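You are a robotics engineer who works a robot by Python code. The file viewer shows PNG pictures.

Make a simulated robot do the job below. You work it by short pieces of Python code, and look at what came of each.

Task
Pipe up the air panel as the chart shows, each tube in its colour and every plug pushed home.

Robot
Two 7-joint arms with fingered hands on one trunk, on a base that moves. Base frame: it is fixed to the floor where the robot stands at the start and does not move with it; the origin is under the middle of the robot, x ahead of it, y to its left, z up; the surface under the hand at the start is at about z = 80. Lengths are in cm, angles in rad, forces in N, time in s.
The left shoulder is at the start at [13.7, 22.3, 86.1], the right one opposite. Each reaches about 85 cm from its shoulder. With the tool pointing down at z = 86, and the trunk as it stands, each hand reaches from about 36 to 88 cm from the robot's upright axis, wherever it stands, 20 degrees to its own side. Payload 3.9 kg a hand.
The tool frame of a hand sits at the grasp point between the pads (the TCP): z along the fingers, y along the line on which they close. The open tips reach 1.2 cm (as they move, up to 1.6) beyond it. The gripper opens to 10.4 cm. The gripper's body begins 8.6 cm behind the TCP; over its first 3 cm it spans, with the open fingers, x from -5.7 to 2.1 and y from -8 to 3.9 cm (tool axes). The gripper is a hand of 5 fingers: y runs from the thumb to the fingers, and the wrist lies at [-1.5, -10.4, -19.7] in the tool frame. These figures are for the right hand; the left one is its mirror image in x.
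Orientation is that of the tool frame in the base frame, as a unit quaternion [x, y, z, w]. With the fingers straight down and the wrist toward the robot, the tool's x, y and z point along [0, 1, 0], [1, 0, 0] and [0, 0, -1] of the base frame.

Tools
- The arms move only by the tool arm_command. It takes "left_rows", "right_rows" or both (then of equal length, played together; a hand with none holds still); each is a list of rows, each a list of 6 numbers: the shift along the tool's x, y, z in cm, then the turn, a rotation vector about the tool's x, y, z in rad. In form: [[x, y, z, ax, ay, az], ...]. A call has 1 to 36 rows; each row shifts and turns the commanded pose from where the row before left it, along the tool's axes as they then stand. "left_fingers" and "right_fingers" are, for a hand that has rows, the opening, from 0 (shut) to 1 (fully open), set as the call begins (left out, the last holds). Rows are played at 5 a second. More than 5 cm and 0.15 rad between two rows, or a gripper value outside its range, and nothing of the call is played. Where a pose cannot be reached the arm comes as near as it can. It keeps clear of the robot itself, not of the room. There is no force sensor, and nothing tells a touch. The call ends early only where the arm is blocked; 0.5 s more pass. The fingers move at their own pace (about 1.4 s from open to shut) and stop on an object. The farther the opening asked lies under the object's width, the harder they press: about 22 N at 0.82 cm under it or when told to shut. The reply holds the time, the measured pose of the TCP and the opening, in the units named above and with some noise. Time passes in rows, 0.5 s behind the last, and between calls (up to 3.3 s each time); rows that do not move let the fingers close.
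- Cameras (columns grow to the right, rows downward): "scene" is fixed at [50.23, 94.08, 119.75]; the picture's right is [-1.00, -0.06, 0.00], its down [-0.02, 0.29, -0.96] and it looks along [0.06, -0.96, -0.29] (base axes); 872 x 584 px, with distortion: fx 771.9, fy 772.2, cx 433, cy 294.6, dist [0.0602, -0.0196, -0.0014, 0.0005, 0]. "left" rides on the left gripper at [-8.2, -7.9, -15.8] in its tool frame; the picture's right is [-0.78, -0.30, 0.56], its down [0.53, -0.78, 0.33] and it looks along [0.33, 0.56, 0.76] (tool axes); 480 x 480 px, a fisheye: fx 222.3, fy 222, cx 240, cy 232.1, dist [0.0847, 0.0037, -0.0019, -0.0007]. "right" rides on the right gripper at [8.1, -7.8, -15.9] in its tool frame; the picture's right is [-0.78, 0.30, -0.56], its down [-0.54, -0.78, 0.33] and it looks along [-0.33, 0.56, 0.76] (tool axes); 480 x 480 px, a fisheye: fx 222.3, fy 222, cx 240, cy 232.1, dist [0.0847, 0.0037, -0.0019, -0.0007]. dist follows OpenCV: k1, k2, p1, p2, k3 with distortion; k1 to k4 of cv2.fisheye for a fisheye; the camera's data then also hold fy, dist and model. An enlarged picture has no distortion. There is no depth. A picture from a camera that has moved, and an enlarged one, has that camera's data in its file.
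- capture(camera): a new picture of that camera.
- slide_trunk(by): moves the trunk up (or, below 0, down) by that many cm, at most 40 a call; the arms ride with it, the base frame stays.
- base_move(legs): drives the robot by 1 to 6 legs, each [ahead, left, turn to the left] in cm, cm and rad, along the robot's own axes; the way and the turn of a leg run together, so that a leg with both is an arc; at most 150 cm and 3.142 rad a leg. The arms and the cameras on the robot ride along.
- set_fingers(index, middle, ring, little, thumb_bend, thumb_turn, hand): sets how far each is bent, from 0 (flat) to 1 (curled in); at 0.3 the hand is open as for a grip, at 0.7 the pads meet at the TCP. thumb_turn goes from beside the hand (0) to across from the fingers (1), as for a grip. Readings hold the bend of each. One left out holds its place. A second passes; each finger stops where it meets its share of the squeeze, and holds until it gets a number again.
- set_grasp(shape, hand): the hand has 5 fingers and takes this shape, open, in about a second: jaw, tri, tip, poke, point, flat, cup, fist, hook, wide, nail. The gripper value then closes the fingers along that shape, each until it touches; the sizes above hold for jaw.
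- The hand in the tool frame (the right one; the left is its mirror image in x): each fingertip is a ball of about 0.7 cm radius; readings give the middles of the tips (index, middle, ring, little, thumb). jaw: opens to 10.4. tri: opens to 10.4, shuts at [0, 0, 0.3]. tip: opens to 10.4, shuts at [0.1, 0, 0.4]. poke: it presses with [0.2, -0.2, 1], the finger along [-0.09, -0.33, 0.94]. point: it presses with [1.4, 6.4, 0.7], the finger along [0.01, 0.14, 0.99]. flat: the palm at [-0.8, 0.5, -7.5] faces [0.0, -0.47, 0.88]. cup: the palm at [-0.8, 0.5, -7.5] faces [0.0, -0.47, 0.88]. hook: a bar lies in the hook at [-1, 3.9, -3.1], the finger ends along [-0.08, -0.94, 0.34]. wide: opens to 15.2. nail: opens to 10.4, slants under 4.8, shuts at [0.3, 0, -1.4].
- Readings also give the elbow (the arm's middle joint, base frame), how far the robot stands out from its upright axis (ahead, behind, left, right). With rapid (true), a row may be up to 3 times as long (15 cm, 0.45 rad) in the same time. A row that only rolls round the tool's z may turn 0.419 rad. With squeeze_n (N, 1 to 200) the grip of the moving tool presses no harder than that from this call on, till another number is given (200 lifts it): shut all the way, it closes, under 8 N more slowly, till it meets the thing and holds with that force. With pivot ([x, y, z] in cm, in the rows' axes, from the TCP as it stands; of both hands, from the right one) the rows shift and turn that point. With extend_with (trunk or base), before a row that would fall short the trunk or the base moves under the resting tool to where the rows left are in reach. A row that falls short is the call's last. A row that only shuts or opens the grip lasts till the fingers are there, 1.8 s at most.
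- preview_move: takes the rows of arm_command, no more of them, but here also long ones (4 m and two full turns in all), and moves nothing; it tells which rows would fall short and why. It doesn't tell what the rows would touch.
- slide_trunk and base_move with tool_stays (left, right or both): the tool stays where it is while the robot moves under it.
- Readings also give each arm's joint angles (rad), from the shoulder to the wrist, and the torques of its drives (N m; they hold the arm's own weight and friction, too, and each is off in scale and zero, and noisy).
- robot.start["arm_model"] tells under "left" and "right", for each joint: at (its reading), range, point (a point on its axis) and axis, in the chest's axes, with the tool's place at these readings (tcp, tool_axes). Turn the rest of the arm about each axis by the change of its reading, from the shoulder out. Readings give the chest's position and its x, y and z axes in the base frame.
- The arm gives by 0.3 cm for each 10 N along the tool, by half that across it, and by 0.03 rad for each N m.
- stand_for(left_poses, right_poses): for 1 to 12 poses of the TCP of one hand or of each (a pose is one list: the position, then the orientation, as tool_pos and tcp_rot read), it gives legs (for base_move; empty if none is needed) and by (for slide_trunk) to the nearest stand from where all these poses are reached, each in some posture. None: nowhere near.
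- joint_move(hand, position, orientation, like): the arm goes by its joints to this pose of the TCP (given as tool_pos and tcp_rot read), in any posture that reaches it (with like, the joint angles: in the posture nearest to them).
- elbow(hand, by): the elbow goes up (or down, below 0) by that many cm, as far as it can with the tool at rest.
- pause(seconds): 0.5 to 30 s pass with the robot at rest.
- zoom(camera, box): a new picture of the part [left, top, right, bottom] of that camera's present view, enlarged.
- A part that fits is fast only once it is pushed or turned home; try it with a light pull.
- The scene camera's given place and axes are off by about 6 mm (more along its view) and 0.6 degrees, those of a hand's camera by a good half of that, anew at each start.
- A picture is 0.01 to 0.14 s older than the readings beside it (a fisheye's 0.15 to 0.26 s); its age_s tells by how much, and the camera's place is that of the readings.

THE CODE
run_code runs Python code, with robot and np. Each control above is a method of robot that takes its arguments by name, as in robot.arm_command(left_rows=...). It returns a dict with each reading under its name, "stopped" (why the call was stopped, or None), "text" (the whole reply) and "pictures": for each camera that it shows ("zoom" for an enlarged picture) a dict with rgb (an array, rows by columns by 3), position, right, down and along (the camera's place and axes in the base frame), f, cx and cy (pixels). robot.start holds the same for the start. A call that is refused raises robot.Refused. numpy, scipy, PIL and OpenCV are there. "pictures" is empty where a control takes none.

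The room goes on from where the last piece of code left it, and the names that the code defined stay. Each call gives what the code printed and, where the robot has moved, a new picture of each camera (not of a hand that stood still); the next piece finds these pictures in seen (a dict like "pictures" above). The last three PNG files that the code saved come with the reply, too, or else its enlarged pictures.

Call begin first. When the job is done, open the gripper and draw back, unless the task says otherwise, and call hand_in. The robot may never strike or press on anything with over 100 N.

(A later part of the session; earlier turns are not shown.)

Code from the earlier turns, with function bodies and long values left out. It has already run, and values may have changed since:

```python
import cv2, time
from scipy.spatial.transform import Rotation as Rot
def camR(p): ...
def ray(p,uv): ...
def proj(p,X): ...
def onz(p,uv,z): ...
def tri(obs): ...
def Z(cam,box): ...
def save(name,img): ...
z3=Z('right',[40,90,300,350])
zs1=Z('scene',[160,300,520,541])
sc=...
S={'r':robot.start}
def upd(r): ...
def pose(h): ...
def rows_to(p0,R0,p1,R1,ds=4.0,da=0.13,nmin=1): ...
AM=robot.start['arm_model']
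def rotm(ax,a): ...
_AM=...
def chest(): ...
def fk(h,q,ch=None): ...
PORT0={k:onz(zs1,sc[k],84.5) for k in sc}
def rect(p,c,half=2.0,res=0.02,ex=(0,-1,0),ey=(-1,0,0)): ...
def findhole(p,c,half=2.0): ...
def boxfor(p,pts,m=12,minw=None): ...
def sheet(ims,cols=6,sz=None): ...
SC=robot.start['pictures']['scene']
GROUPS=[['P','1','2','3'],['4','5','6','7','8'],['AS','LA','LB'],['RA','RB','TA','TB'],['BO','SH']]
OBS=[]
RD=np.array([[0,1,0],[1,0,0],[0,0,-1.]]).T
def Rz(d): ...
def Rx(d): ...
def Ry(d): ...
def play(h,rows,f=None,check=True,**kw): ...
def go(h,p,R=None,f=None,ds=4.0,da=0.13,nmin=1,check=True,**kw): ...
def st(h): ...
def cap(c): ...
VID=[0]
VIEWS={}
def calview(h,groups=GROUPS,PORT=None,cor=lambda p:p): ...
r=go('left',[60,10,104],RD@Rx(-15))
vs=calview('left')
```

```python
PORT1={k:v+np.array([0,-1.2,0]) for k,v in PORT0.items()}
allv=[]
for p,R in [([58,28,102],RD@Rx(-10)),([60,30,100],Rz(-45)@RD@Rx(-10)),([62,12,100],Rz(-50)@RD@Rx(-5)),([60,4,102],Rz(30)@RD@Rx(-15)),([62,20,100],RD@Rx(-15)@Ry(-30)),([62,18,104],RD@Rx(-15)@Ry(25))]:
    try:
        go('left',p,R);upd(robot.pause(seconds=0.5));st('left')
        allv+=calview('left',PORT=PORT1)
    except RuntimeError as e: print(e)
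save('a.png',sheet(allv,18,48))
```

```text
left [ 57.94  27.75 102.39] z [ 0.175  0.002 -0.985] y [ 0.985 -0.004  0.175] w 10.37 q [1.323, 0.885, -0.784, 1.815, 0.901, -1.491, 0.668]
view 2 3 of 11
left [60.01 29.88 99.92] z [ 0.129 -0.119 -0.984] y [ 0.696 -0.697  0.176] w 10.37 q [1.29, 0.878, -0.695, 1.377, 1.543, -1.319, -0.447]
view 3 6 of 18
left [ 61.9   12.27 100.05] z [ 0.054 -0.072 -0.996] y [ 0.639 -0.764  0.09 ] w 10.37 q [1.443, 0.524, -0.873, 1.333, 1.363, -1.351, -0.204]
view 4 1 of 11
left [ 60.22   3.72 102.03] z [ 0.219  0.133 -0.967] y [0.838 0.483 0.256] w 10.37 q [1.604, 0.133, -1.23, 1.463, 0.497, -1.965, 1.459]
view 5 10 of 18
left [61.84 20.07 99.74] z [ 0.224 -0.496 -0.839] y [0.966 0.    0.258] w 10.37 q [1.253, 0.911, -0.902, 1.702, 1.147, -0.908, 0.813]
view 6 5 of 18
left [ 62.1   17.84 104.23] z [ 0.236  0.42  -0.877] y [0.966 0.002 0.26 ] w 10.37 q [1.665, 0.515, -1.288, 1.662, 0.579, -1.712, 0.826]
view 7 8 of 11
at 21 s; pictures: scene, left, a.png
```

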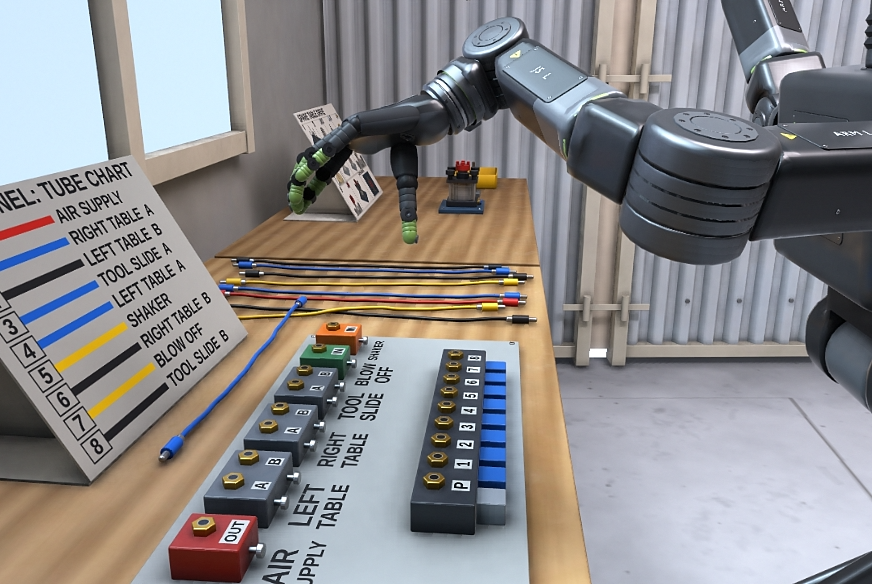

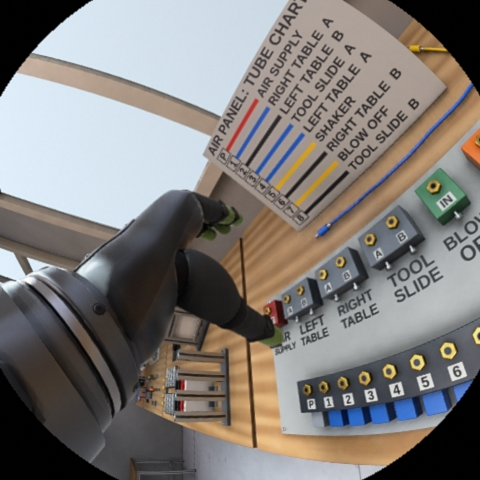

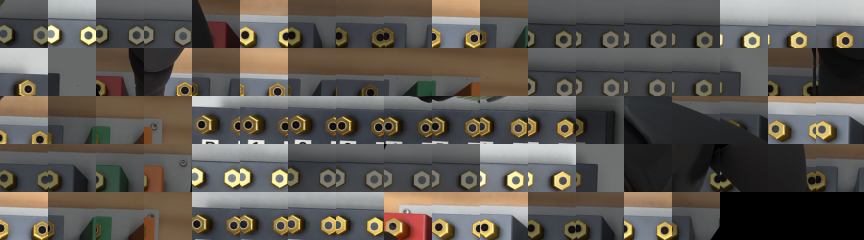

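```python
from scipy.optimize import least_squares
OBS=[o for o in OBS if o[4]<=1]
PORT1={k:v+np.array([-0.6,1.2,0]) for k,v in PORT0.items()}
RAW=[]
for vid in range(2,8):
    h,ps,p=VIEWS[vid]
    for k in PORT1:
        if np.linalg.norm(proj(p,PORT1[k])-[240,232])>205: continue
        X,s,rad,e,v=findhole(p,PORT1[k],2.0)
        if s>0.25 and 0.3<rad<0.5 and e<0.03: RAW.append((h,k,{a:b for a,b in p.items() if a!='rgb'},proj(p,X),vid))
print(len(RAW))
CAL={c:np.zeros(6) for c in('scene','left','right')}
def corr(p,c,x=None):
    x=CAL[c] if x is None else x
    q=dict(p);R=camR(p);U,_,Vt=np.linalg.svd(R);R=U@Vt
    R2=R@Rot.from_rotvec(x[:3]).as_matrix()
    q['position']=np.array(p['position'])+R@x[3:6];q['right'],q['down'],q['along']=R2.T
    return q
def bundle(obs,P0,viewnoise=True):
    keys=list(P0);cams=['scene','left','right'];vids=sorted({o[4] for o in obs if o[0]!='scene'})
    pre=[]
    for c,k,p,uv,vid in obs:
        R=camR(p);U,_,Vt=np.linalg.svd(R);Ro=U@Vt
        pre.append((cams.index(c),keys.index(k),Ro,np.array(p['position']),np.linalg.solve(R,ray(p,uv)),vids.index(vid) if c!='scene' else -1, 0.0004 if 'model' not in p else 0.0012))
    ci=np.array([a[0] for a in pre]);ki=np.array([a[1] for a in pre]);Rs=np.array([a[2] for a in pre]);ps=np.array([a[3] for a in pre]);ds=np.array([a[4] for a in pre]);vi=np.array([a[5] for a in pre]);sg=np.array([a[6] for a in pre]);sg[ci==0]=0.00015
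    ds/=np.linalg.norm(ds,axis=1)[:,None];nk=len(keys);nv=len(vids)
    def res(x,raw=False):
        C=x[:18].reshape(3,6);P=x[18:18+3*nk].reshape(-1,3);V=np.vstack([x[18+3*nk:].reshape(-1,6),np.zeros(6)])
        c=C[ci]+V[vi];dR=Rot.from_rotvec(c[:,:3]).as_matrix()
        v=np.einsum('nji,nj->ni',Rs,P[ki]-ps)-c[:,3:];v=np.einsum('nji,nj->ni',dR,v);dist=np.linalg.norm(v,axis=1)
        e=np.cross(v/dist[:,None],ds)
        if raw: return np.linalg.norm(e,axis=1)*dist
        return np.r_[(e/sg[:,None]).ravel(),(C/np.array([[.012]*3+[1,1,1]]+[[.008]*3+[.5]*3]*2)).ravel(),(V[:-1]/np.array([.001]*3+[.03]*3)).ravel()]
    x0=np.r_[np.concatenate([CAL[c] for c in cams]),np.concatenate([P0[k] for k in keys]),np.zeros(6*nv)]
    s=least_squares(res,x0,loss='soft_l1',x_scale='jac');x=s.x
    e=res(x,True)
    return {c:x[6*i:6*i+6] for i,c in enumerate(cams)},{k:x[18+3*i:21+3*i] for i,k in enumerate(keys)},e,x[18+3*nk:].reshape(-1,6)
C_,PORT,e,V=bundle(OBS+RAW,PORT1);print(C_);print(np.sort(e)[::-1][:15],np.median(e));print(V)
for k in PORT: print(k,PORT[k])
```

```text
4
{'scene': array([-0.017,  0.015,  0.005, -0.116, -0.674,  0.268]), 'left': array([-0.006,  0.   ,  0.021,  0.037, -0.004,  0.158]), 'right': array([-0.,  0., -0.,  0., -0., -0.])}
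[0.688 0.036 0.012 0.01  0.005 0.005 0.003 0.003 0.003 0.002 0.002 0.002 0.002 0.002 0.002] 0.0010488579706926587
[[ 0.    -0.     0.    -0.005 -0.003 -0.011]
 [ 0.    -0.    -0.    -0.003 -0.003  0.004]
 [-0.     0.001 -0.     0.008  0.006  0.007]]
P [52.961 34.477 84.752]
1 [52.791 30.725 84.695]
2 [52.619 26.973 84.638]
3 [52.448 23.216 84.581]
4 [52.278 19.465 84.535]
5 [52.106 15.706 84.482]
6 [51.934 11.941 84.426]
7 [51.762  8.174 84.359]
8 [51.704 -4.183 80.838]
SH [68.558 -5.372 84.253]
BO [68.948  2.987 84.333]
TB [69.276 10.267 84.412]
TA [69.466 14.398 84.468]
RB [69.751 20.598 84.532]
RA [70.555 22.567 83.467]
LB [67.663 39.026 89.256]
LA [70.408 35.073 84.708]
AS [70.724 41.848 84.784]
at 21 s; pictures: none, as the robot has not moved
```

```python
CAL['scene']=C_['scene'].copy()
def scene_ports(z):
    return {o[1]:onz(corr(o[2],'scene'),o[3],z) for o in OBS if o[0]=='scene'}
PORT1={k:v+np.array([-0.9,1.5,0]) for k,v in PORT0.items()}
ZS=[]
def calview(h,groups=GROUPS,PORT=None):
    VID[0]+=1;p=cap(h);vs=[];VIEWS[VID[0]]=(h,pose(h),p)
    for g in groups:
        g=[k for k in g if np.linalg.norm(proj(corr(p,h),PORT[k])-[240,232])<190]
        if not g: continue
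        z=Z(h,boxfor(corr(p,h),[PORT[k] for k in g],18));ZS.append((h,g,z,VID[0]));zc=corr(z,h)
        for k in g:
            X,s,rad,e,v=findhole(zc,PORT[k],2.2)
            ok=s>0.25 and 0.36<rad<0.46 and e<0.012
            if not ok: v=v//2
            vs.append(v)
            if ok: OBS.append((h,k,{a:b for a,b in z.items() if a!='rgb'},proj(zc,X),VID[0]))
    print('view',VID[0],sum(o[4]==VID[0] for o in OBS),'of',len(vs))
    return vs
allv=[]
for p,R in [([62,18,104],RD@Rx(-15)@Ry(25)),([62,20,100],RD@Rx(-15)@Ry(-30)),([60,4,102],Rz(30)@RD@Rx(-15)),([62,12,100],Rz(-50)@RD@Rx(-5)),([60,34,100],Rz(-45)@RD@Rx(-10)),([58,30,102],RD@Rx(-10))]:
    try:
        go('left',p,R);upd(robot.pause(seconds=0.5))
        allv+=calview('left',PORT=PORT1)
    except RuntimeError as e: print(e)
save('a.png',sheet(allv,18,48))
C_,PORT,e,V=bundle(OBS,PORT1);print(C_);print(np.sort(e)[::-1][:15],np.median(e));print(V)
for k in PORT: print(k,PORT[k])
```

```text
view 8 11 of 11
view 9 7 of 14
view 10 15 of 18
view 11 7 of 13
view 12 14 of 18
view 13 7 of 12
{'scene': array([-0.008,  0.005, -0.003,  0.55 ,  0.006, -1.567]), 'left': array([-0.001, -0.006,  0.   , -0.385,  0.13 , -0.149]), 'right': array([-0.,  0.,  0.,  0., -0.,  0.])}
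[0.025 0.015 0.012 0.011 0.011 0.01  0.01  0.01  0.01  0.01  0.009 0.009 0.009 0.009 0.008] 0.004696926514974362
[[ 0.001  0.001  0.001  0.161 -0.052 -0.05 ]
 [ 0.     0.     0.     0.009 -0.    -0.033]
 [ 0.001  0.     0.     0.005 -0.008  0.057]
 [-0.001 -0.001  0.    -0.159  0.005  0.085]
 [-0.    -0.    -0.001 -0.005  0.02  -0.012]
 [-0.001  0.     0.001  0.013  0.025  0.049]
 [-0.    -0.001 -0.001 -0.031 -0.006 -0.032]]
P [52.818 34.639 84.372]
1 [52.689 30.83  84.372]
2 [52.557 27.023 84.372]
3 [52.428 23.216 84.372]
4 [52.297 19.41  84.379]
5 [52.166 15.602 84.378]
6 [52.035 11.796 84.378]
7 [51.905  7.989 84.365]
8 [51.774  4.175 84.362]
SH [69.201 -5.544 84.349]
BO [69.493  2.97  84.343]
TB [69.743 10.391 84.34 ]
TA [69.887 14.598 84.349]
RB [70.105 20.911 84.343]
RA [70.25  25.119 84.351]
LB [70.471 31.431 84.345]
LA [70.612 35.644 84.349]
AS [70.849 42.558 84.347]
at 36 s; pictures: scene, left, a.png
```

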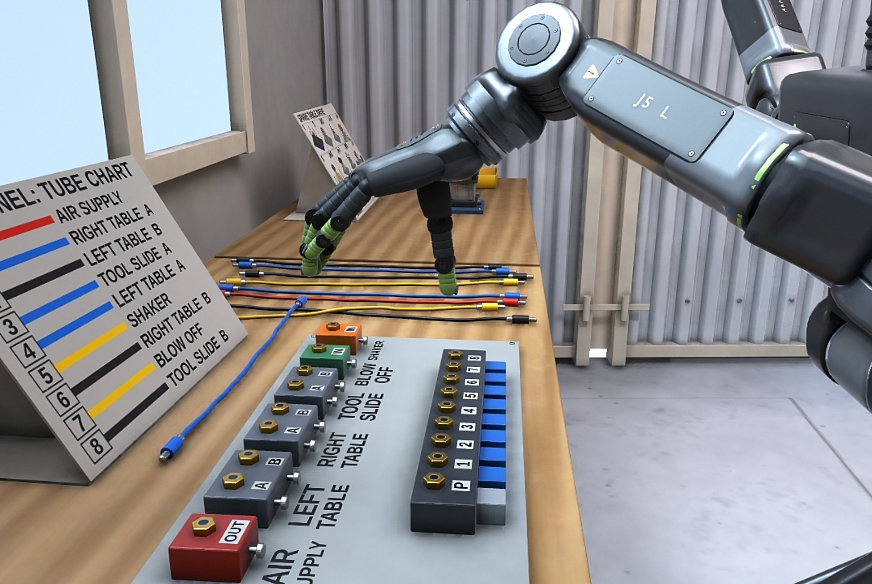

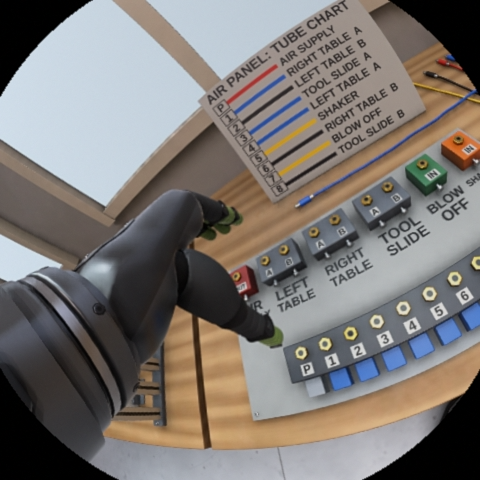

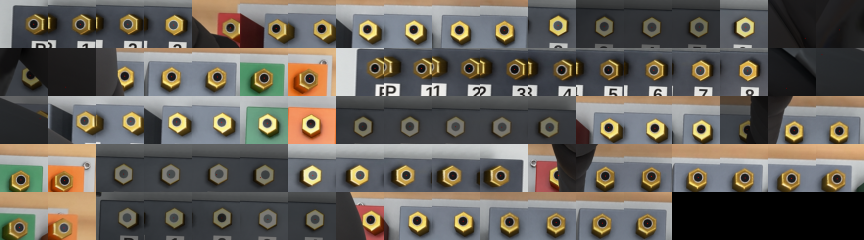

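```python
CAL.update(C_)
go('left',[48,50,112],RD@Rx(-15));st('left')
allv=[]
for p,R in [([58,-15,106],RD@Rx(-15)),([60,0,101],RD@Rx(-10)),([62,6,100],Rz(45)@RD@Rx(-10)),([60,-8,101],Rz(-20)@RD@Rx(-20)),([62,0,100],Rz(10)@RD@Rx(-15)@Ry(35)),([62,-4,104],Rz(20)@RD@Rx(-15)@Ry(-25)),([60,-14,100],Rz(55)@RD@Rx(-10))]:
    try:
        go('right',p,R);upd(robot.pause(seconds=0.7));st('right')
        allv+=calview('right',PORT=PORT)
    except RuntimeError as e: print(e)
save('a.png',sheet(allv,18,48))
C_,PORT2,e,V=bundle(OBS,PORT);print(C_);print(np.sort(e)[::-1][:15],np.median(e));print(V)
for k in PORT: print(k,PORT2[k])
```

```text
left [ 48.28  49.69 112.08] z [ 0.261  0.006 -0.965] y [ 0.965 -0.001  0.261] w 10.37 q [1.548, 1.485, -0.843, 1.696, 1.45, -1.279, 0.195]
right [ 58.11 -15.   105.8 ] z [ 0.259 -0.005 -0.966] y [ 0.966 -0.002  0.259] w 10.4 q [-0.77, 2.492, 1.031, 1.852, -1.972, 1.004, -1.772]
view 14 3 of 3
preview: right hand would fall short: row 2, 3, 4 (row 2: joint 1, 2 at its end (1 is at the shoulder); short by 2.2 cm and 0.017 rad; another posture of the arm reaches the last pose; with extend_with the robot looks for a place from which the rows are in reach)
right fingertips at the last pose, as now bent (base frame): [[65.7, 0.5, 101.9], [65.8, -1.2, 101.8], [65.7, -2.9, 102.2], [65.2, -4.5, 104.1], [54.2, -0.1, 100.0]]
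preview: right hand would fall short: row 4, 5, 6, 7 (row 4: joint 1, 2 at its end (1 is at the shoulder); short by 3.3 cm and 0.105 rad; another posture of the arm reaches the last pose; with extend_with the robot looks for a place from which the rows are in reach)
right fingertips at the last pose, as now bent (base frame): [[65.6, 10.4, 101.0], [66.8, 9.2, 100.9], [68.0, 8.0, 101.3], [68.7, 6.5, 103.1], [57.8, 1.8, 99.0]]
preview: right hand would fall short: row 2, 3 (row 2: joint 1, 2 at its end (1 is at the shoulder); short by 1.8 cm and 0.07 rad; another posture of the arm reaches the last pose; with extend_with the robot looks for a place from which the rows are in reach)
right fingertips at the last pose, as now bent (base frame): [[65.3, -9.5, 102.9], [64.9, -11.1, 102.8], [64.2, -12.7, 103.2], [62.9, -13.8, 104.9], [54.8, -6.3, 99.0]]
preview: right hand would fall short: row 6 (row 6: joint 1, 2 at its end (1 is at the shoulder); short by 1.3 cm and 0.052 rad; another posture of the arm reaches the last pose; with extend_with the robot looks for a place from which the rows are in reach)
right fingertips at the last pose, as now bent (base frame): [[67.3, 1.5, 101.8], [67.9, 0.2, 100.8], [68.3, -1.3, 100.2], [68.4, -3.7, 100.8], [56.3, -1.0, 98.5]]
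preview: right hand would fall short: row 2, 3, 4 (row 2: joint 1, 2 at its end (1 is at the shoulder); short by 1.5 cm and 0.052 rad; another posture of the arm reaches the last pose; with extend_with the robot looks for a place from which the rows are in reach)
right fingertips at the last pose, as now bent (base frame): [[67.2, -1.8, 105.2], [67.6, -3.3, 105.8], [67.8, -4.7, 106.9], [67.3, -5.5, 109.1], [56.6, -6.2, 102.5]]
preview: right hand would fall short: row 7, 8 (row 7: joint 1, 7 at its end (1 is at the shoulder); short by 0.7 cm and 0.122 rad; another posture of the arm reaches the last pose; with extend_with the robot looks for a place from which the rows are in reach)
right fingertips at the last pose, as now bent (base frame): [[62.7, -9.1, 100.9], [64.2, -10.0, 100.8], [65.5, -11.0, 101.2], [66.5, -12.3, 103.0], [56.6, -18.9, 98.9]]
{'scene': array([-0.008,  0.005, -0.003,  0.544, -0.004, -1.567]), 'left': array([-0.001, -0.006,  0.   , -0.39 ,  0.128, -0.152]), 'right': array([-0.002,  0.001, -0.006, -0.019,  0.46 ,  0.224])}
[0.025 0.016 0.012 0.011 0.011 0.01  0.01  0.01  0.01  0.01  0.009 0.009 0.009 0.009 0.009] 0.004607833904066209
[[ 0.001  0.001  0.001  0.16  -0.052 -0.05 ]
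 [ 0.     0.     0.     0.008 -0.    -0.03 ]
 [ 0.001  0.     0.     0.006 -0.008  0.057]
 [-0.001 -0.001  0.    -0.159  0.005  0.086]
 [-0.    -0.    -0.001 -0.005  0.021 -0.013]
 [-0.001  0.     0.001  0.012  0.025  0.049]
 [-0.    -0.001 -0.001 -0.032 -0.007 -0.032]
 [-0.     0.    -0.    -0.     0.001  0.001]]
P [52.821 34.642 84.38 ]
1 [52.691 30.833 84.379]
2 [52.559 27.026 84.379]
3 [52.429 23.219 84.379]
4 [52.298 19.413 84.386]
5 [52.168 15.606 84.385]
6 [52.036 11.8   84.384]
7 [51.905  7.993 84.37 ]
8 [51.775  4.179 84.367]
SH [69.2   -5.542 84.354]
BO [69.492  2.973 84.349]
TB [69.743 10.393 84.347]
TA [69.888 14.601 84.356]
RB [70.106 20.913 84.35 ]
RA [70.251 25.121 84.359]
LB [70.473 31.433 84.353]
LA [70.614 35.645 84.358]
AS [70.851 42.559 84.356]
at 42 s; pictures: scene, right, left, a.png
```

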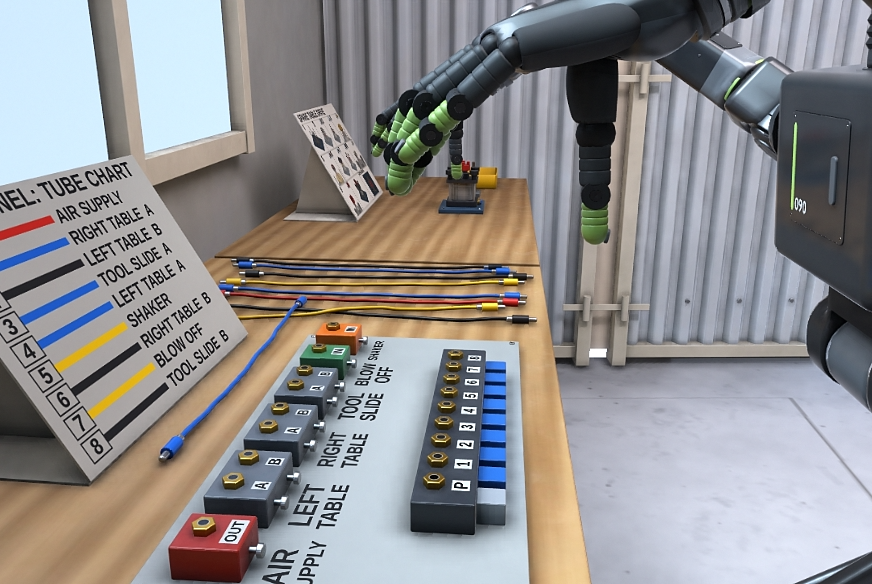

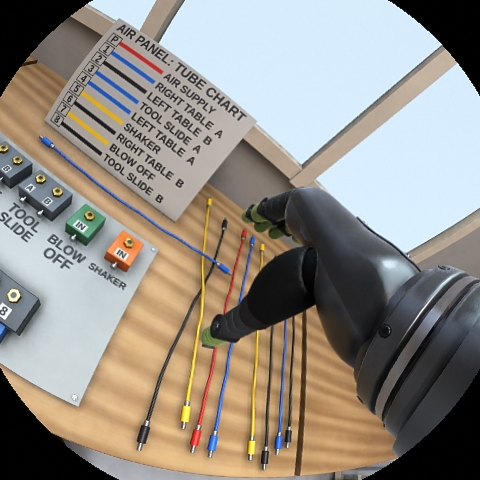

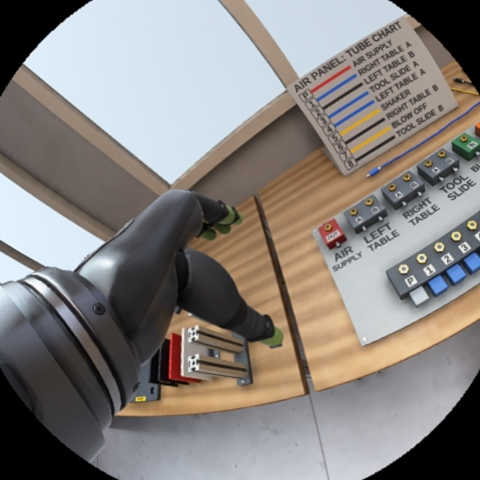

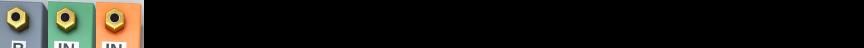

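```python
def ik(h,p,R,q0,ch=None,it=80,null=0.15,qref=None):
    m=_AM[h];lo,hi=m['rng'].T;q=np.clip(np.array(q0,float),lo,hi);mid=(lo+hi)/2;half=(hi-lo)/2
    for i in range(it):
        pp,RR,P,A=fk(h,q,ch)
        e=np.r_[(p-pp)/30,Rot.from_matrix(R@RR.T).as_rotvec()]
        J=np.vstack([np.cross(A,pp-P).T/30,A.T])
        Ji=J.T@np.linalg.inv(J@J.T+1e-3*np.eye(6));dq=Ji@e
        if null and i<it-12:
            u=(q-mid)/half;g=-u**5 if qref is None else (np.array(qref)-q)
            dq+=null*(np.eye(7)-Ji@J)@g
        elif np.linalg.norm(e)<1e-4: break
        n=np.abs(dq).max()
        if n>0.35:dq*=0.35/n
        q=np.clip(q+dq,lo,hi)
    pp,RR,P,A=fk(h,q,ch)
    err=np.linalg.norm(p-pp)+30*Rot.from_matrix(R@RR.T).magnitude()
    return q,err,np.minimum(q-lo,hi-q).min(),P
def iks(h,p,R,ch=None,n=14,seed=0):
    rs=np.random.RandomState(seed);lo,hi=_AM[h]['rng'].T;out=[]
    for i in range(n):
        q,err,mg,P=ik(h,np.array(p,float),R,lo+(hi-lo)*(0.15+0.7*rs.rand(7)),ch)
        if err<0.3 and not any(np.abs(q-o[0]).max()<0.4 for o in out): out.append((q,mg,P))
    return sorted(out,key=lambda o:-o[1])
t0=time.time()
for o in iks('right',[60,-5,104],RD@Rx(-15)): print(o[0],round(o[1],2),'elbow',o[2][3],'wrist',o[2][5])
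print(time.time()-t0)
```

```text
[ 2.056  0.433 -1.773  1.682 -2.116  1.237 -1.747] 0.75 elbow [ 32.134 -33.987 121.832] wrist [ 44.809  -6.498 120.353]
[ 1.705  0.424 -1.312  1.683  0.783 -1.508  1.178] 0.5 elbow [ 34.308 -33.76  112.292] wrist [ 44.806  -6.494 120.348]
[ 1.27   0.151 -0.688  1.683  0.291 -1.787  0.718] 0.22 elbow [ 34.33  -25.768  99.439] wrist [ 44.806  -6.491 120.349]
0.9219133853912354
at 42 s; pictures: none, as the robot has not moved
```

```python
def jm(h,p,R,like=None):
    a=dict(hand=h,position=[float(v) for v in p],orientation=[float(v) for v in Rot.from_matrix(R).as_quat()])
    if like is not None:a['like']=[float(v) for v in like]
    return upd(robot.joint_move(**a))
go('right',[54,-25,120],RD@Rx(-20))
q,err,mg,P=ik('right',np.array([54,-22,120.]),RD@Rx(-25),[1.705,0.424,-1.312,1.683,0.783,-1.508,1.178]);print(q,err,mg)
r=jm('right',[54,-22,120],RD@Rx(-25),q);st('right');print(r['t'])
allv=[]
for p,R in [([58,-15,106],RD@Rx(-15)),([60,0,101],RD@Rx(-10)),([62,6,100],Rz(45)@RD@Rx(-10)),([60,-8,101],Rz(-20)@RD@Rx(-20)),([62,0,100],Rz(10)@RD@Rx(-15)@Ry(35)),([62,-4,104],Rz(20)@RD@Rx(-15)@Ry(-25)),([60,-14,100],Rz(55)@RD@Rx(-10))]:
    try:
        go('right',p,R);upd(robot.pause(seconds=0.7));st('right')
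        allv+=calview('right',PORT=PORT)
    except RuntimeError as e: print(str(e)[:200])
save('a.png',sheet(allv,18,48))
C_,PORT2,e,V=bundle(OBS,PORT);print(C_);print(np.sort(e)[::-1][:15],np.median(e));print(V)
for k in PORT: print(k,PORT2[k])
```

```text
[ 2.061  0.912 -1.291  1.9    1.095 -1.44   0.961] 0.001813124526129025 0.5675261498288784
Traceback (most recent call last):
  File "code14", line 8, in <module>
    r=jm('right',[54,-22,120],RD@Rx(-25),q);st('right');print(r['t'])
  File "code14", line 5, in jm
    return upd(robot.joint_move(**a))
               ~~~~~~~~~~~~~~~~^^^^^
Refused: it found no way there; nothing moved
at 43 s; pictures: scene, right
```

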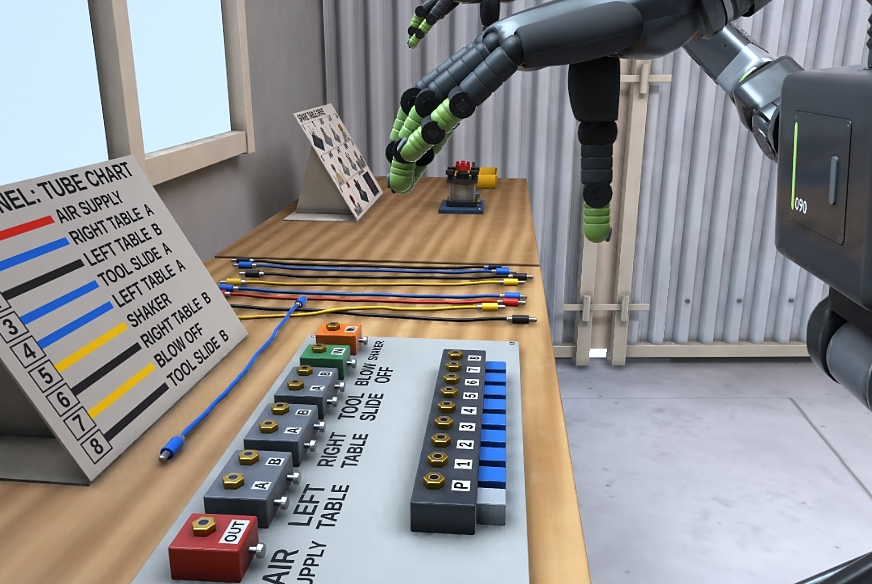

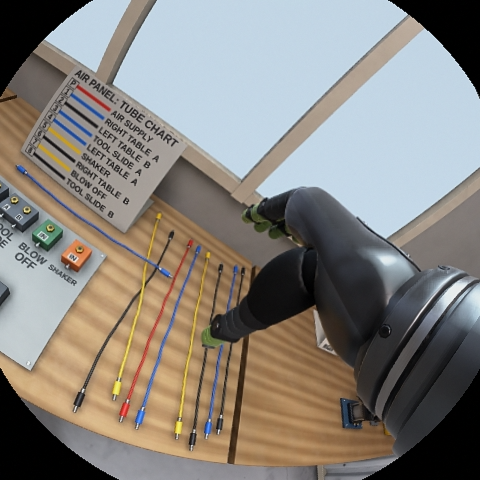

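```python
st('right')
qa=np.array(S['r']['right_joint angles']);qb=np.array([1.8,0.8,-1.2,1.8,0.9,-1.3,1.0])
for s in np.linspace(0,1,11):
    q=qa+(qb-qa)*s;p,R,P,A=fk('right',q);print(q,p,'elbow',P[3],'z',R[:,2])
```

```text
right [ 53.96 -24.91 119.99] z [ 0.34   0.005 -0.94 ] y [ 0.94  -0.002  0.34 ] w 10.4 q [-0.482, 2.224, 1.096, 1.827, -1.702, 1.11, -2.196]
[-0.482  2.224  1.096  1.827 -1.702  1.11  -2.196] [ 53.474 -24.984 120.197] elbow [ 15.919 -47.137 127.946] z [ 0.342  0.002 -0.94 ]
[-0.254  2.082  0.866  1.824 -1.442  0.869 -1.876] [ 51.889 -26.236 123.885] elbow [ 10.663 -50.034 126.447] z [ 0.381  0.51  -0.771]
[-0.026  1.939  0.637  1.822 -1.182  0.628 -1.557] [ 50.477 -28.752 129.953] elbow [  6.661 -52.338 123.221] z [ 0.45   0.85  -0.272]
[ 0.203  1.797  0.407  1.819 -0.921  0.387 -1.237] [ 49.139 -34.211 136.245] elbow [  4.458 -53.96  118.872] z [0.471 0.801 0.369]
[ 0.431  1.654  0.178  1.816 -0.661  0.146 -0.918] [ 48.532 -42.089 139.604] elbow [  4.336 -54.835 114.176] z [0.443 0.357 0.823]
[ 0.659  1.512 -0.052  1.813 -0.401 -0.095 -0.598] [ 50.008 -49.338 138.233] elbow [  6.259 -54.926 109.964] z [ 0.461 -0.229  0.857]
[ 0.887  1.37  -0.282  1.811 -0.141 -0.336 -0.278] [ 54.149 -52.154 133.073] elbow [  9.877 -54.225 106.992] z [ 0.593 -0.622  0.512]
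[ 1.115  1.227 -0.511  1.808  0.119 -0.577  0.041] [ 59.55  -48.454 126.786] elbow [ 14.58  -52.758 105.828] z [ 0.764 -0.645  0.016]
[ 1.344  1.085 -0.741  1.805  0.38  -0.818  0.361] [ 63.455 -39.213 121.499] elbow [ 19.59  -50.581 106.759] z [ 0.821 -0.386 -0.42 ]
[ 1.572  0.942 -0.97   1.803  0.64  -1.059  0.68 ] [ 63.751 -27.819 117.62 ] elbow [ 24.088 -47.776 109.761] z [ 0.692 -0.077 -0.718]
[ 1.8  0.8 -1.2  1.8  0.9 -1.3  1. ] [ 60.359 -18.198 114.545] elbow [ 27.334 -44.44  114.507] z [ 0.442  0.093 -0.892]
at 43 s; pictures: none, as the robot has not moved
```

```python
def jq(h,q):
    p,R,P,A=fk(h,q);return jm(h,p,Rot.from_matrix(R).as_matrix(),q)
for s in [0.15,0.3,0.45,0.6,0.75,0.9,1.0]:
    try:
        jq('right',qa+(qb-qa)*s);print(s,end=' ');st('right')
    except robot.Refused as e: print(s,e)
```

```text
0.15 right [ 51.2  -27.3  126.82] z [ 0.418  0.722 -0.551] y [ 0.891 -0.444  0.094] w 10.4 q [-0.005, 2.068, 0.571, 1.836, -1.222, 0.665, -1.749]
0.3 right [ 49.12 -34.25 136.12] z [0.474 0.8   0.369] y [ 0.856 -0.319 -0.408] w 10.4 q [0.396, 2.053, 0.014, 1.829, 0.026, 0.258, -2.021]
0.45 it found no way there; nothing moved
0.6 it found no way there; nothing moved
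0.75 right [ 62.05 -44.3  123.83] z [ 0.815 -0.536 -0.22 ] y [0.517 0.501 0.694] w 10.4 q [1.571, 1.271, -1.087, 1.82, 0.162, -0.665, 0.473]
0.9 right [ 63.91 -27.88 117.62] z [ 0.689 -0.077 -0.721] y [0.724 0.137 0.676] w 10.4 q [1.599, 0.956, -1.004, 1.813, 0.648, -1.058, 0.7]
1.0 right [ 60.58 -18.21 114.4 ] z [ 0.444  0.093 -0.891] y [ 0.896 -0.006  0.445] w 10.4 q [1.801, 0.805, -1.189, 1.813, 0.897, -1.312, 1.005]
at 54 s; pictures: scene, right
```

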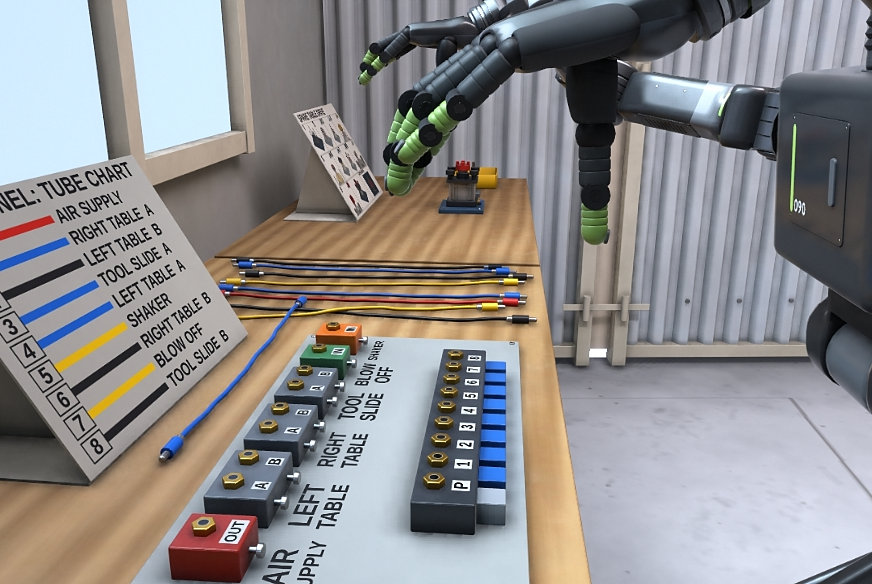

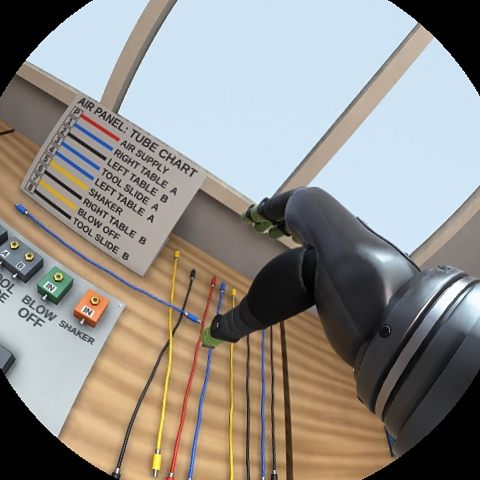

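```python
allv=[]
for p,R in [([60,0,101],RD@Rx(-10)),([62,6,100],Rz(45)@RD@Rx(-10)),([60,-8,101],Rz(-20)@RD@Rx(-20)),([62,0,100],Rz(10)@RD@Rx(-15)@Ry(35)),([62,-4,104],Rz(20)@RD@Rx(-15)@Ry(-25)),([60,-14,100],Rz(55)@RD@Rx(-10))]:
    try:
        go('right',p,R);upd(robot.pause(seconds=0.7));st('right')
        allv+=calview('right',PORT=PORT)
    except RuntimeError as e: print(str(e)[:200])
save('a.png',sheet(allv,18,48))
C_,PORT2,e,V=bundle(OBS,PORT);print(C_);print(np.sort(e)[::-1][:15],np.median(e));print(V)
for k in PORT: print(k,PORT2[k])
```

```text
right [ 59.87  -0.08 101.15] z [ 0.173 -0.001 -0.985] y [0.985 0.004 0.173] w 10.4 q [1.712, 0.283, -1.367, 1.566, 0.829, -1.517, 1.22]
view 15 5 of 8
right [ 62.06   6.06 100.1 ] z [ 0.128  0.121 -0.984] y [0.698 0.694 0.176] w 10.4 q [1.642, 0.257, -1.293, 1.292, 1.264, -1.023, 0.267]
view 16 12 of 18
right [ 60.02  -7.89 100.87] z [ 0.319 -0.115 -0.941] y [ 0.886 -0.315  0.339] w 10.4 q [1.67, 0.377, -1.408, 1.71, 0.588, -1.747, 1.496]
view 17 2 of 2
right [ 62.02  -0.18 100.1 ] z [ 0.111  0.603 -0.79 ] y [0.952 0.164 0.258] w 10.4 q [1.443, 0.562, -1.192, 1.597, 1.063, -0.789, 1.031]
view 18 12 of 15
right [ 62.01  -3.99 103.94] z [ 0.36  -0.32  -0.876] y [0.91  0.327 0.255] w 10.4 q [1.831, 0.325, -1.506, 1.597, 0.756, -1.452, 0.852]
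view 19 4 of 4
right [ 59.9  -13.93  99.93] z [ 0.099  0.14  -0.985] y [0.564 0.808 0.171] w 10.4 q [1.623, 0.742, -1.265, 1.443, 1.73, -1.047, -0.307]
view 20 18 of 18
{'scene': array([-0.009,  0.004, -0.002,  0.52 , -0.208, -1.452]), 'left': array([-0.002, -0.008,  0.   , -0.473, -0.   , -0.066]), 'right': array([-0.002, -0.002, -0.005,  0.071,  0.34 ,  0.297])}
[0.025 0.022 0.022 0.019 0.018 0.016 0.016 0.014 0.014 0.012 0.012 0.012 0.011 0.011 0.011] 0.005101070161040725
[[ 0.001  0.001  0.001  0.174 -0.043 -0.02 ]
 [ 0.     0.     0.     0.017  0.011 -0.005]
 [ 0.001  0.     0.     0.024 -0.015  0.047]
 [ 0.    -0.001 -0.    -0.085 -0.021  0.107]
 [-0.002 -0.001 -0.001 -0.022  0.113 -0.027]
 [-0.002  0.     0.001 -0.001  0.067  0.015]
 [ 0.    -0.    -0.001 -0.021 -0.012 -0.049]
 [ 0.001  0.001  0.    -0.    -0.023  0.018]
 [-0.001  0.    -0.    -0.008  0.018  0.021]
 [-0.    -0.001 -0.001 -0.014  0.008 -0.002]
 [ 0.     0.     0.     0.007 -0.004  0.004]
 [-0.001  0.    -0.     0.068  0.022 -0.009]
 [-0.     0.    -0.     0.017  0.009 -0.016]
 [ 0.002 -0.001  0.001 -0.082 -0.051 -0.012]]
P [52.968 34.661 84.524]
1 [52.843 30.859 84.517]
2 [52.718 27.059 84.511]
3 [52.593 23.257 84.503]
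4 [52.466 19.459 84.504]
5 [52.34  15.66  84.498]
6 [52.214 11.862 84.491]
7 [52.089  8.062 84.47 ]
8 [51.965  4.259 84.463]
SH [69.372 -5.432 84.447]
BO [69.649  3.071 84.457]
TB [69.892 10.476 84.467]
TA [70.031 14.674 84.481]
RB [70.238 20.976 84.486]
RA [70.377 25.175 84.502]
LB [70.589 31.474 84.506]
LA [70.726 35.677 84.516]
AS [70.953 42.577 84.524]
at 70 s; pictures: scene, right, a.png
```

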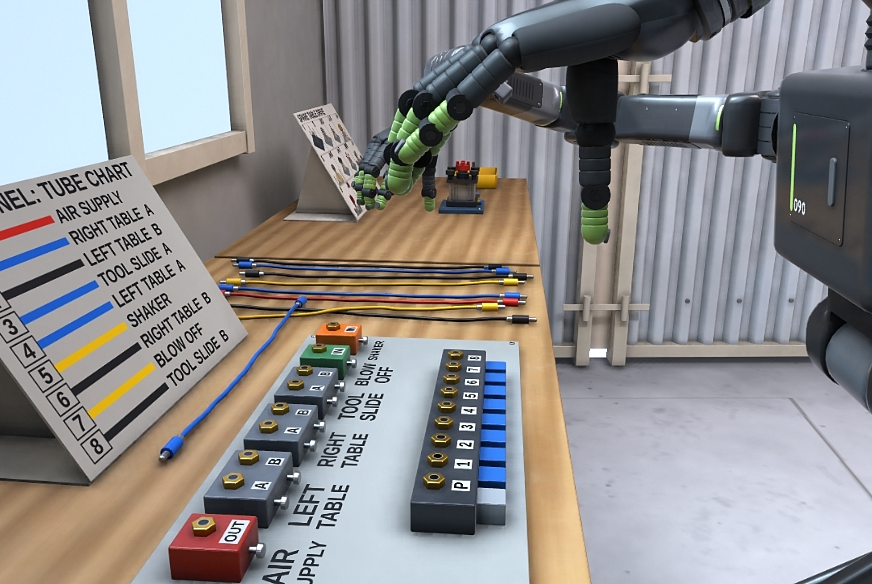

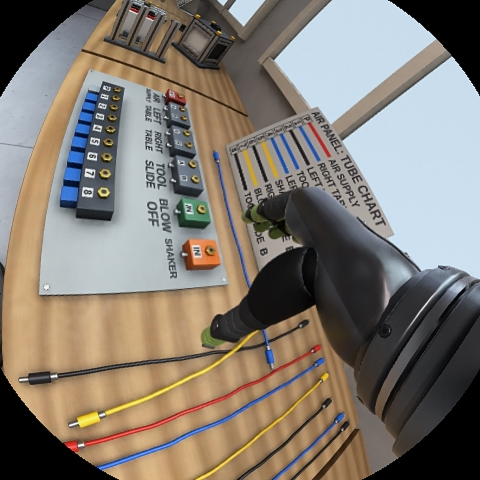

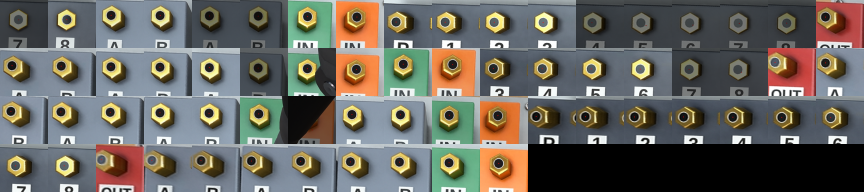

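```python
CAL.update(C_);PORT=PORT2
def C(c): return corr(cap(c),c)
def ZC(c,box): return corr(Z(c,box),c)
SCc=corr(SC,'scene')
def ZP(c,pts,m=12,minw=None,p=None):
    p=p or (SCc if c=='scene' else C(c))
    return ZC(c,boxfor(p,pts,m,minw))
pr=C('right')
X=onz(SCc,(171,447),80.7);print(X)
za=ZP('scene',[X]);
Y=onz(pr,(35,377),80.7);print(Y)
zb=ZP('scene',[Y]);zc=ZP('right',[Y],p=pr)
```

```text
[81.258 23.768 80.7  ]
[ 42.025 -20.141  80.7  ]
at 70 s; pictures: 206_zoom.png, 207_zoom.png, 208_zoom.png
```

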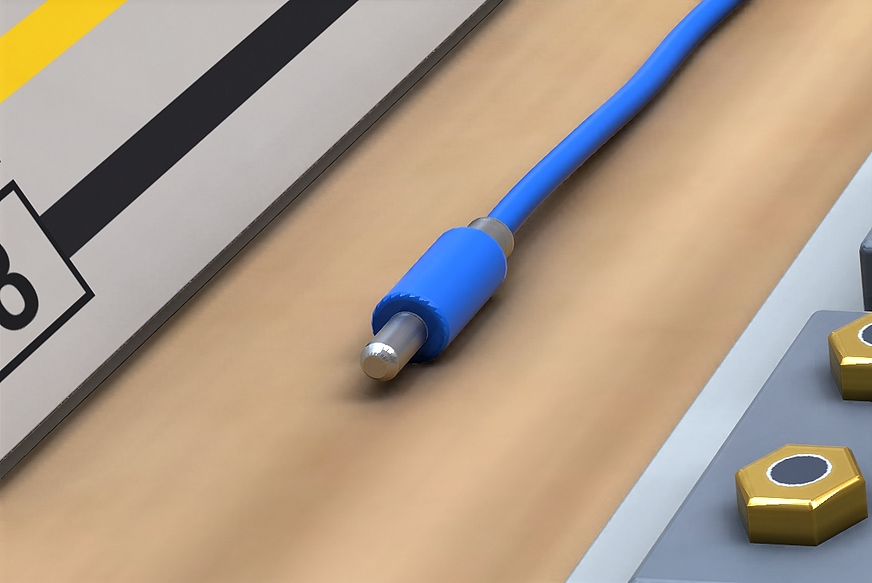

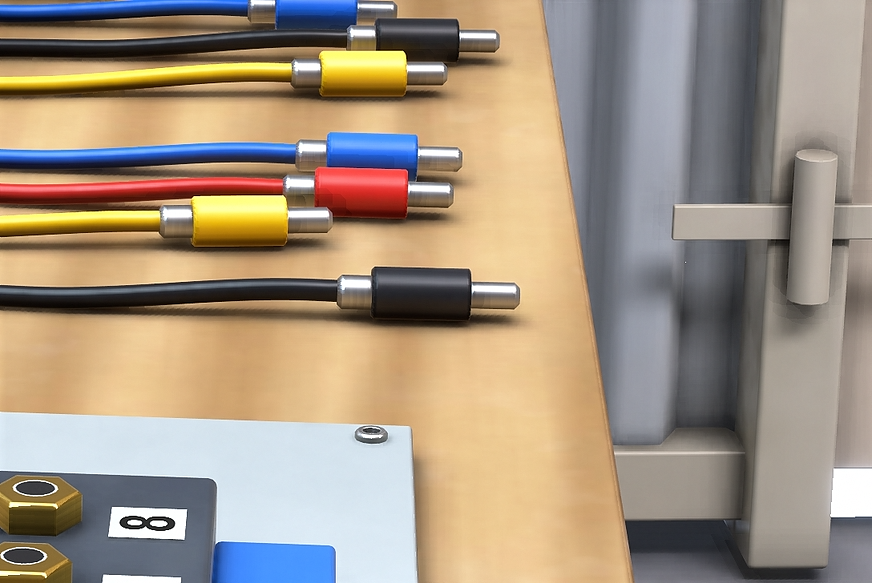

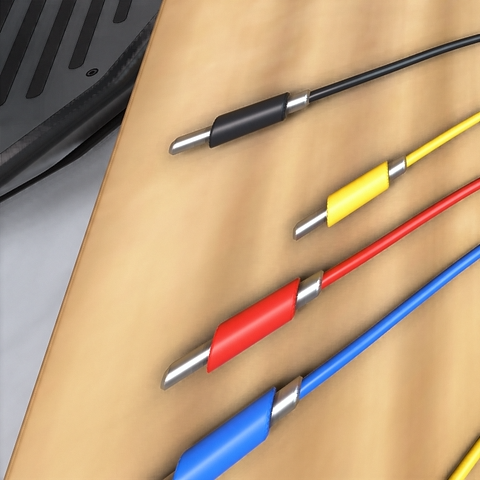

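```python
tip,e=tri([(zb,(520,296)),(zc,(171,151))]);print(tip,e)
rear,e=tri([(zb,(337,291)),(zc,(309,97))]);print(rear,e)
d=np.dot(tip-zb['position'],zb['along']);s=d/zb['f'];print('cm/px',s)
print('pin len',49*s,'pin d',27*s,'sleeve len',100*s,'sleeve d',52*s,'collar len',34*s,'collar d',35*s,'tube d',21*s)
print('edge',onz(zb,(600,380),80),onz(SCc,(590,580),80),onz(SCc,(540,266),80))
pl=VIEWS[1][2];pl=corr(pl,'left')
print('chart top right',tri([(SCc,(131,156)),(pl,(298,61))]))
print('chart bottom right',tri([(SCc,(247,333)),(pl,(373,177))]))
print('chart bottom left',onz(SCc,(92,482),80.2))
print('panel',onz(SCc,(519,341),80.4),onz(SCc,(309,335),80.4))
for n,uv in dict(k1=(135,325),y1=(210,315),r=(214,349),b=(236,364),y2=(294,389),k2=(311,413),y1f=(315,96),k1f=(332,127),rf=(359,146),bf=(370,157),y2f=(383,167),k2f=(400,188),b3f=(421,195),k3f=(432,201),b0=(316,176)).items():
    print(n,onz(corr(z3,'right'),uv,80.7))
```

```text
[ 39.907 -20.471  80.484] [0.082, 0.082]
[ 44.708 -20.343  80.569] [0.047, 0.047]
cm/px 0.026474136664828878
pin len 1.297232696576615 pin d 0.7148016899503797 sleeve len 2.647413666482888 sleeve d 1.3766551065711017 collar len 0.9001206466041819 collar d 0.9265947832690108 tube d 0.5559568699614065
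edge [ 38.128 -15.502  80.   ] [40.002 41.86  80.   ] [ 36.811 -54.989  80.   ]
chart top right (array([ 98.379, -12.443, 106.169]), [0.091, 0.091])
chart bottom right (array([ 83.567, -11.265,  80.692]), [0.157, 0.157])
chart bottom left [86.585 30.114 80.2  ]
panel [ 43.097 -11.054  80.4  ] [ 74.215 -11.497  80.4  ]
k1 [ 42.482 -20.165  80.7  ]
y1 [ 47.185 -26.164  80.7  ]
r [ 43.652 -29.002  80.7  ]
b [ 43.112 -32.373  80.7  ]
y2 [ 43.247 -41.104  80.7  ]
k2 [ 41.322 -44.941  80.7  ]
y1f [ 97.66  -16.946  80.7  ]
k1f [ 93.302 -23.534  80.7  ]
rf [ 94.308 -30.476  80.7  ]
bf [ 93.839 -33.865  80.7  ]
y2f [ 94.113 -37.658  80.7  ]
k2f [ 92.211 -43.685  80.7  ]
b3f [ 95.356 -49.609  80.7  ]
k3f [ 96.407 -53.188  80.7  ]
b0 [ 78.84  -26.753  80.7  ]
at 70 s; pictures: none, as the robot has not moved
```

```python
go('left',[36,55,122],RD@Rx(-30))
go('right',[60,8,100],RD)
ims=[]
def fing(h,f,n=1,**kw): return upd(robot.arm_command(**{h+'_rows':[[0]*6]*n,h+'_fingers':float(f)},**kw))
for sh in ['tip','tri','nail']:
    upd(robot.set_grasp(shape=sh,hand='right'))
    for f in (0.3,0.135):
        r=fing('right',f);print(sh,f,r['right_width'],r['right_bend'],r['right_fingertips'])
    p,R=pose('right')
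    z=ZP('scene',[p+[0,0,8],p-[0,0,2],p+[8,0,0],p-[8,0,0]],5);ims.append(cv2.resize(z['rgb'],(654,437)))
    z=ZP('right',[p+[0,0,3],p-[0,0,2],p+[3,0,0],p-[3,0,0],p+[0,-4,0]],10);ims[-1]=np.hstack([ims[-1],cv2.resize(z['rgb'],(437,437))])
    save(sh+'.png',ims[-1])
```

```text
tip 0.3 3.02 [0.57, 0.93, 0.95, 0.96, 0.58, 1.0] [[0.07, 2.26, 0.46], [-0.92, -0.41, -4.74], [-2.5, -0.74, -5.53], [-3.68, -0.74, -6.23], [-0.05, -2.37, 0.33]]
tip 0.135 1.39 [0.7, 0.94, 0.96, 0.97, 0.65, 1.0] [[0.07, 0.99, 0.24], [-0.87, -0.39, -4.75], [-2.48, -0.75, -5.78], [-3.66, -0.77, -6.28], [0.21, -0.86, 0.21]]
tri 0.3 2.88 [0.58, 0.58, 0.95, 0.96, 0.59, 1.0] [[0.94, 2.3, 0.45], [-0.92, 2.14, 0.38], [-2.52, -0.67, -5.6], [-3.66, -0.8, -6.18], [-0.02, -2.3, 0.35]]
tri 0.135 1.28 [0.65, 0.65, 0.95, 0.96, 0.65, 1.0] [[0.81, 1.44, 0.34], [-0.87, 1.37, 0.43], [-2.56, -0.75, -5.49], [-3.66, -0.8, -6.18], [0.0, -1.38, 0.3]]
nail 0.3 3.08 [0.7, 0.93, 0.95, 0.96, 0.5, 1.0] [[0.24, 2.24, -1.3], [-0.89, -0.43, -4.74], [-2.56, -0.75, -5.49], [-3.67, -0.86, -6.26], [0.16, -2.36, -1.48]]
nail 0.135 1.37 [0.73, 0.93, 0.95, 0.96, 0.5, 1.0] [[0.29, 1.31, -1.48], [-0.89, -0.43, -4.74], [-2.56, -0.75, -5.49], [-3.61, -0.83, -6.22], [0.26, -1.48, -1.47]]
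at 86 s; pictures: scene, right, left, tip.png, tri.png, nail.png
```

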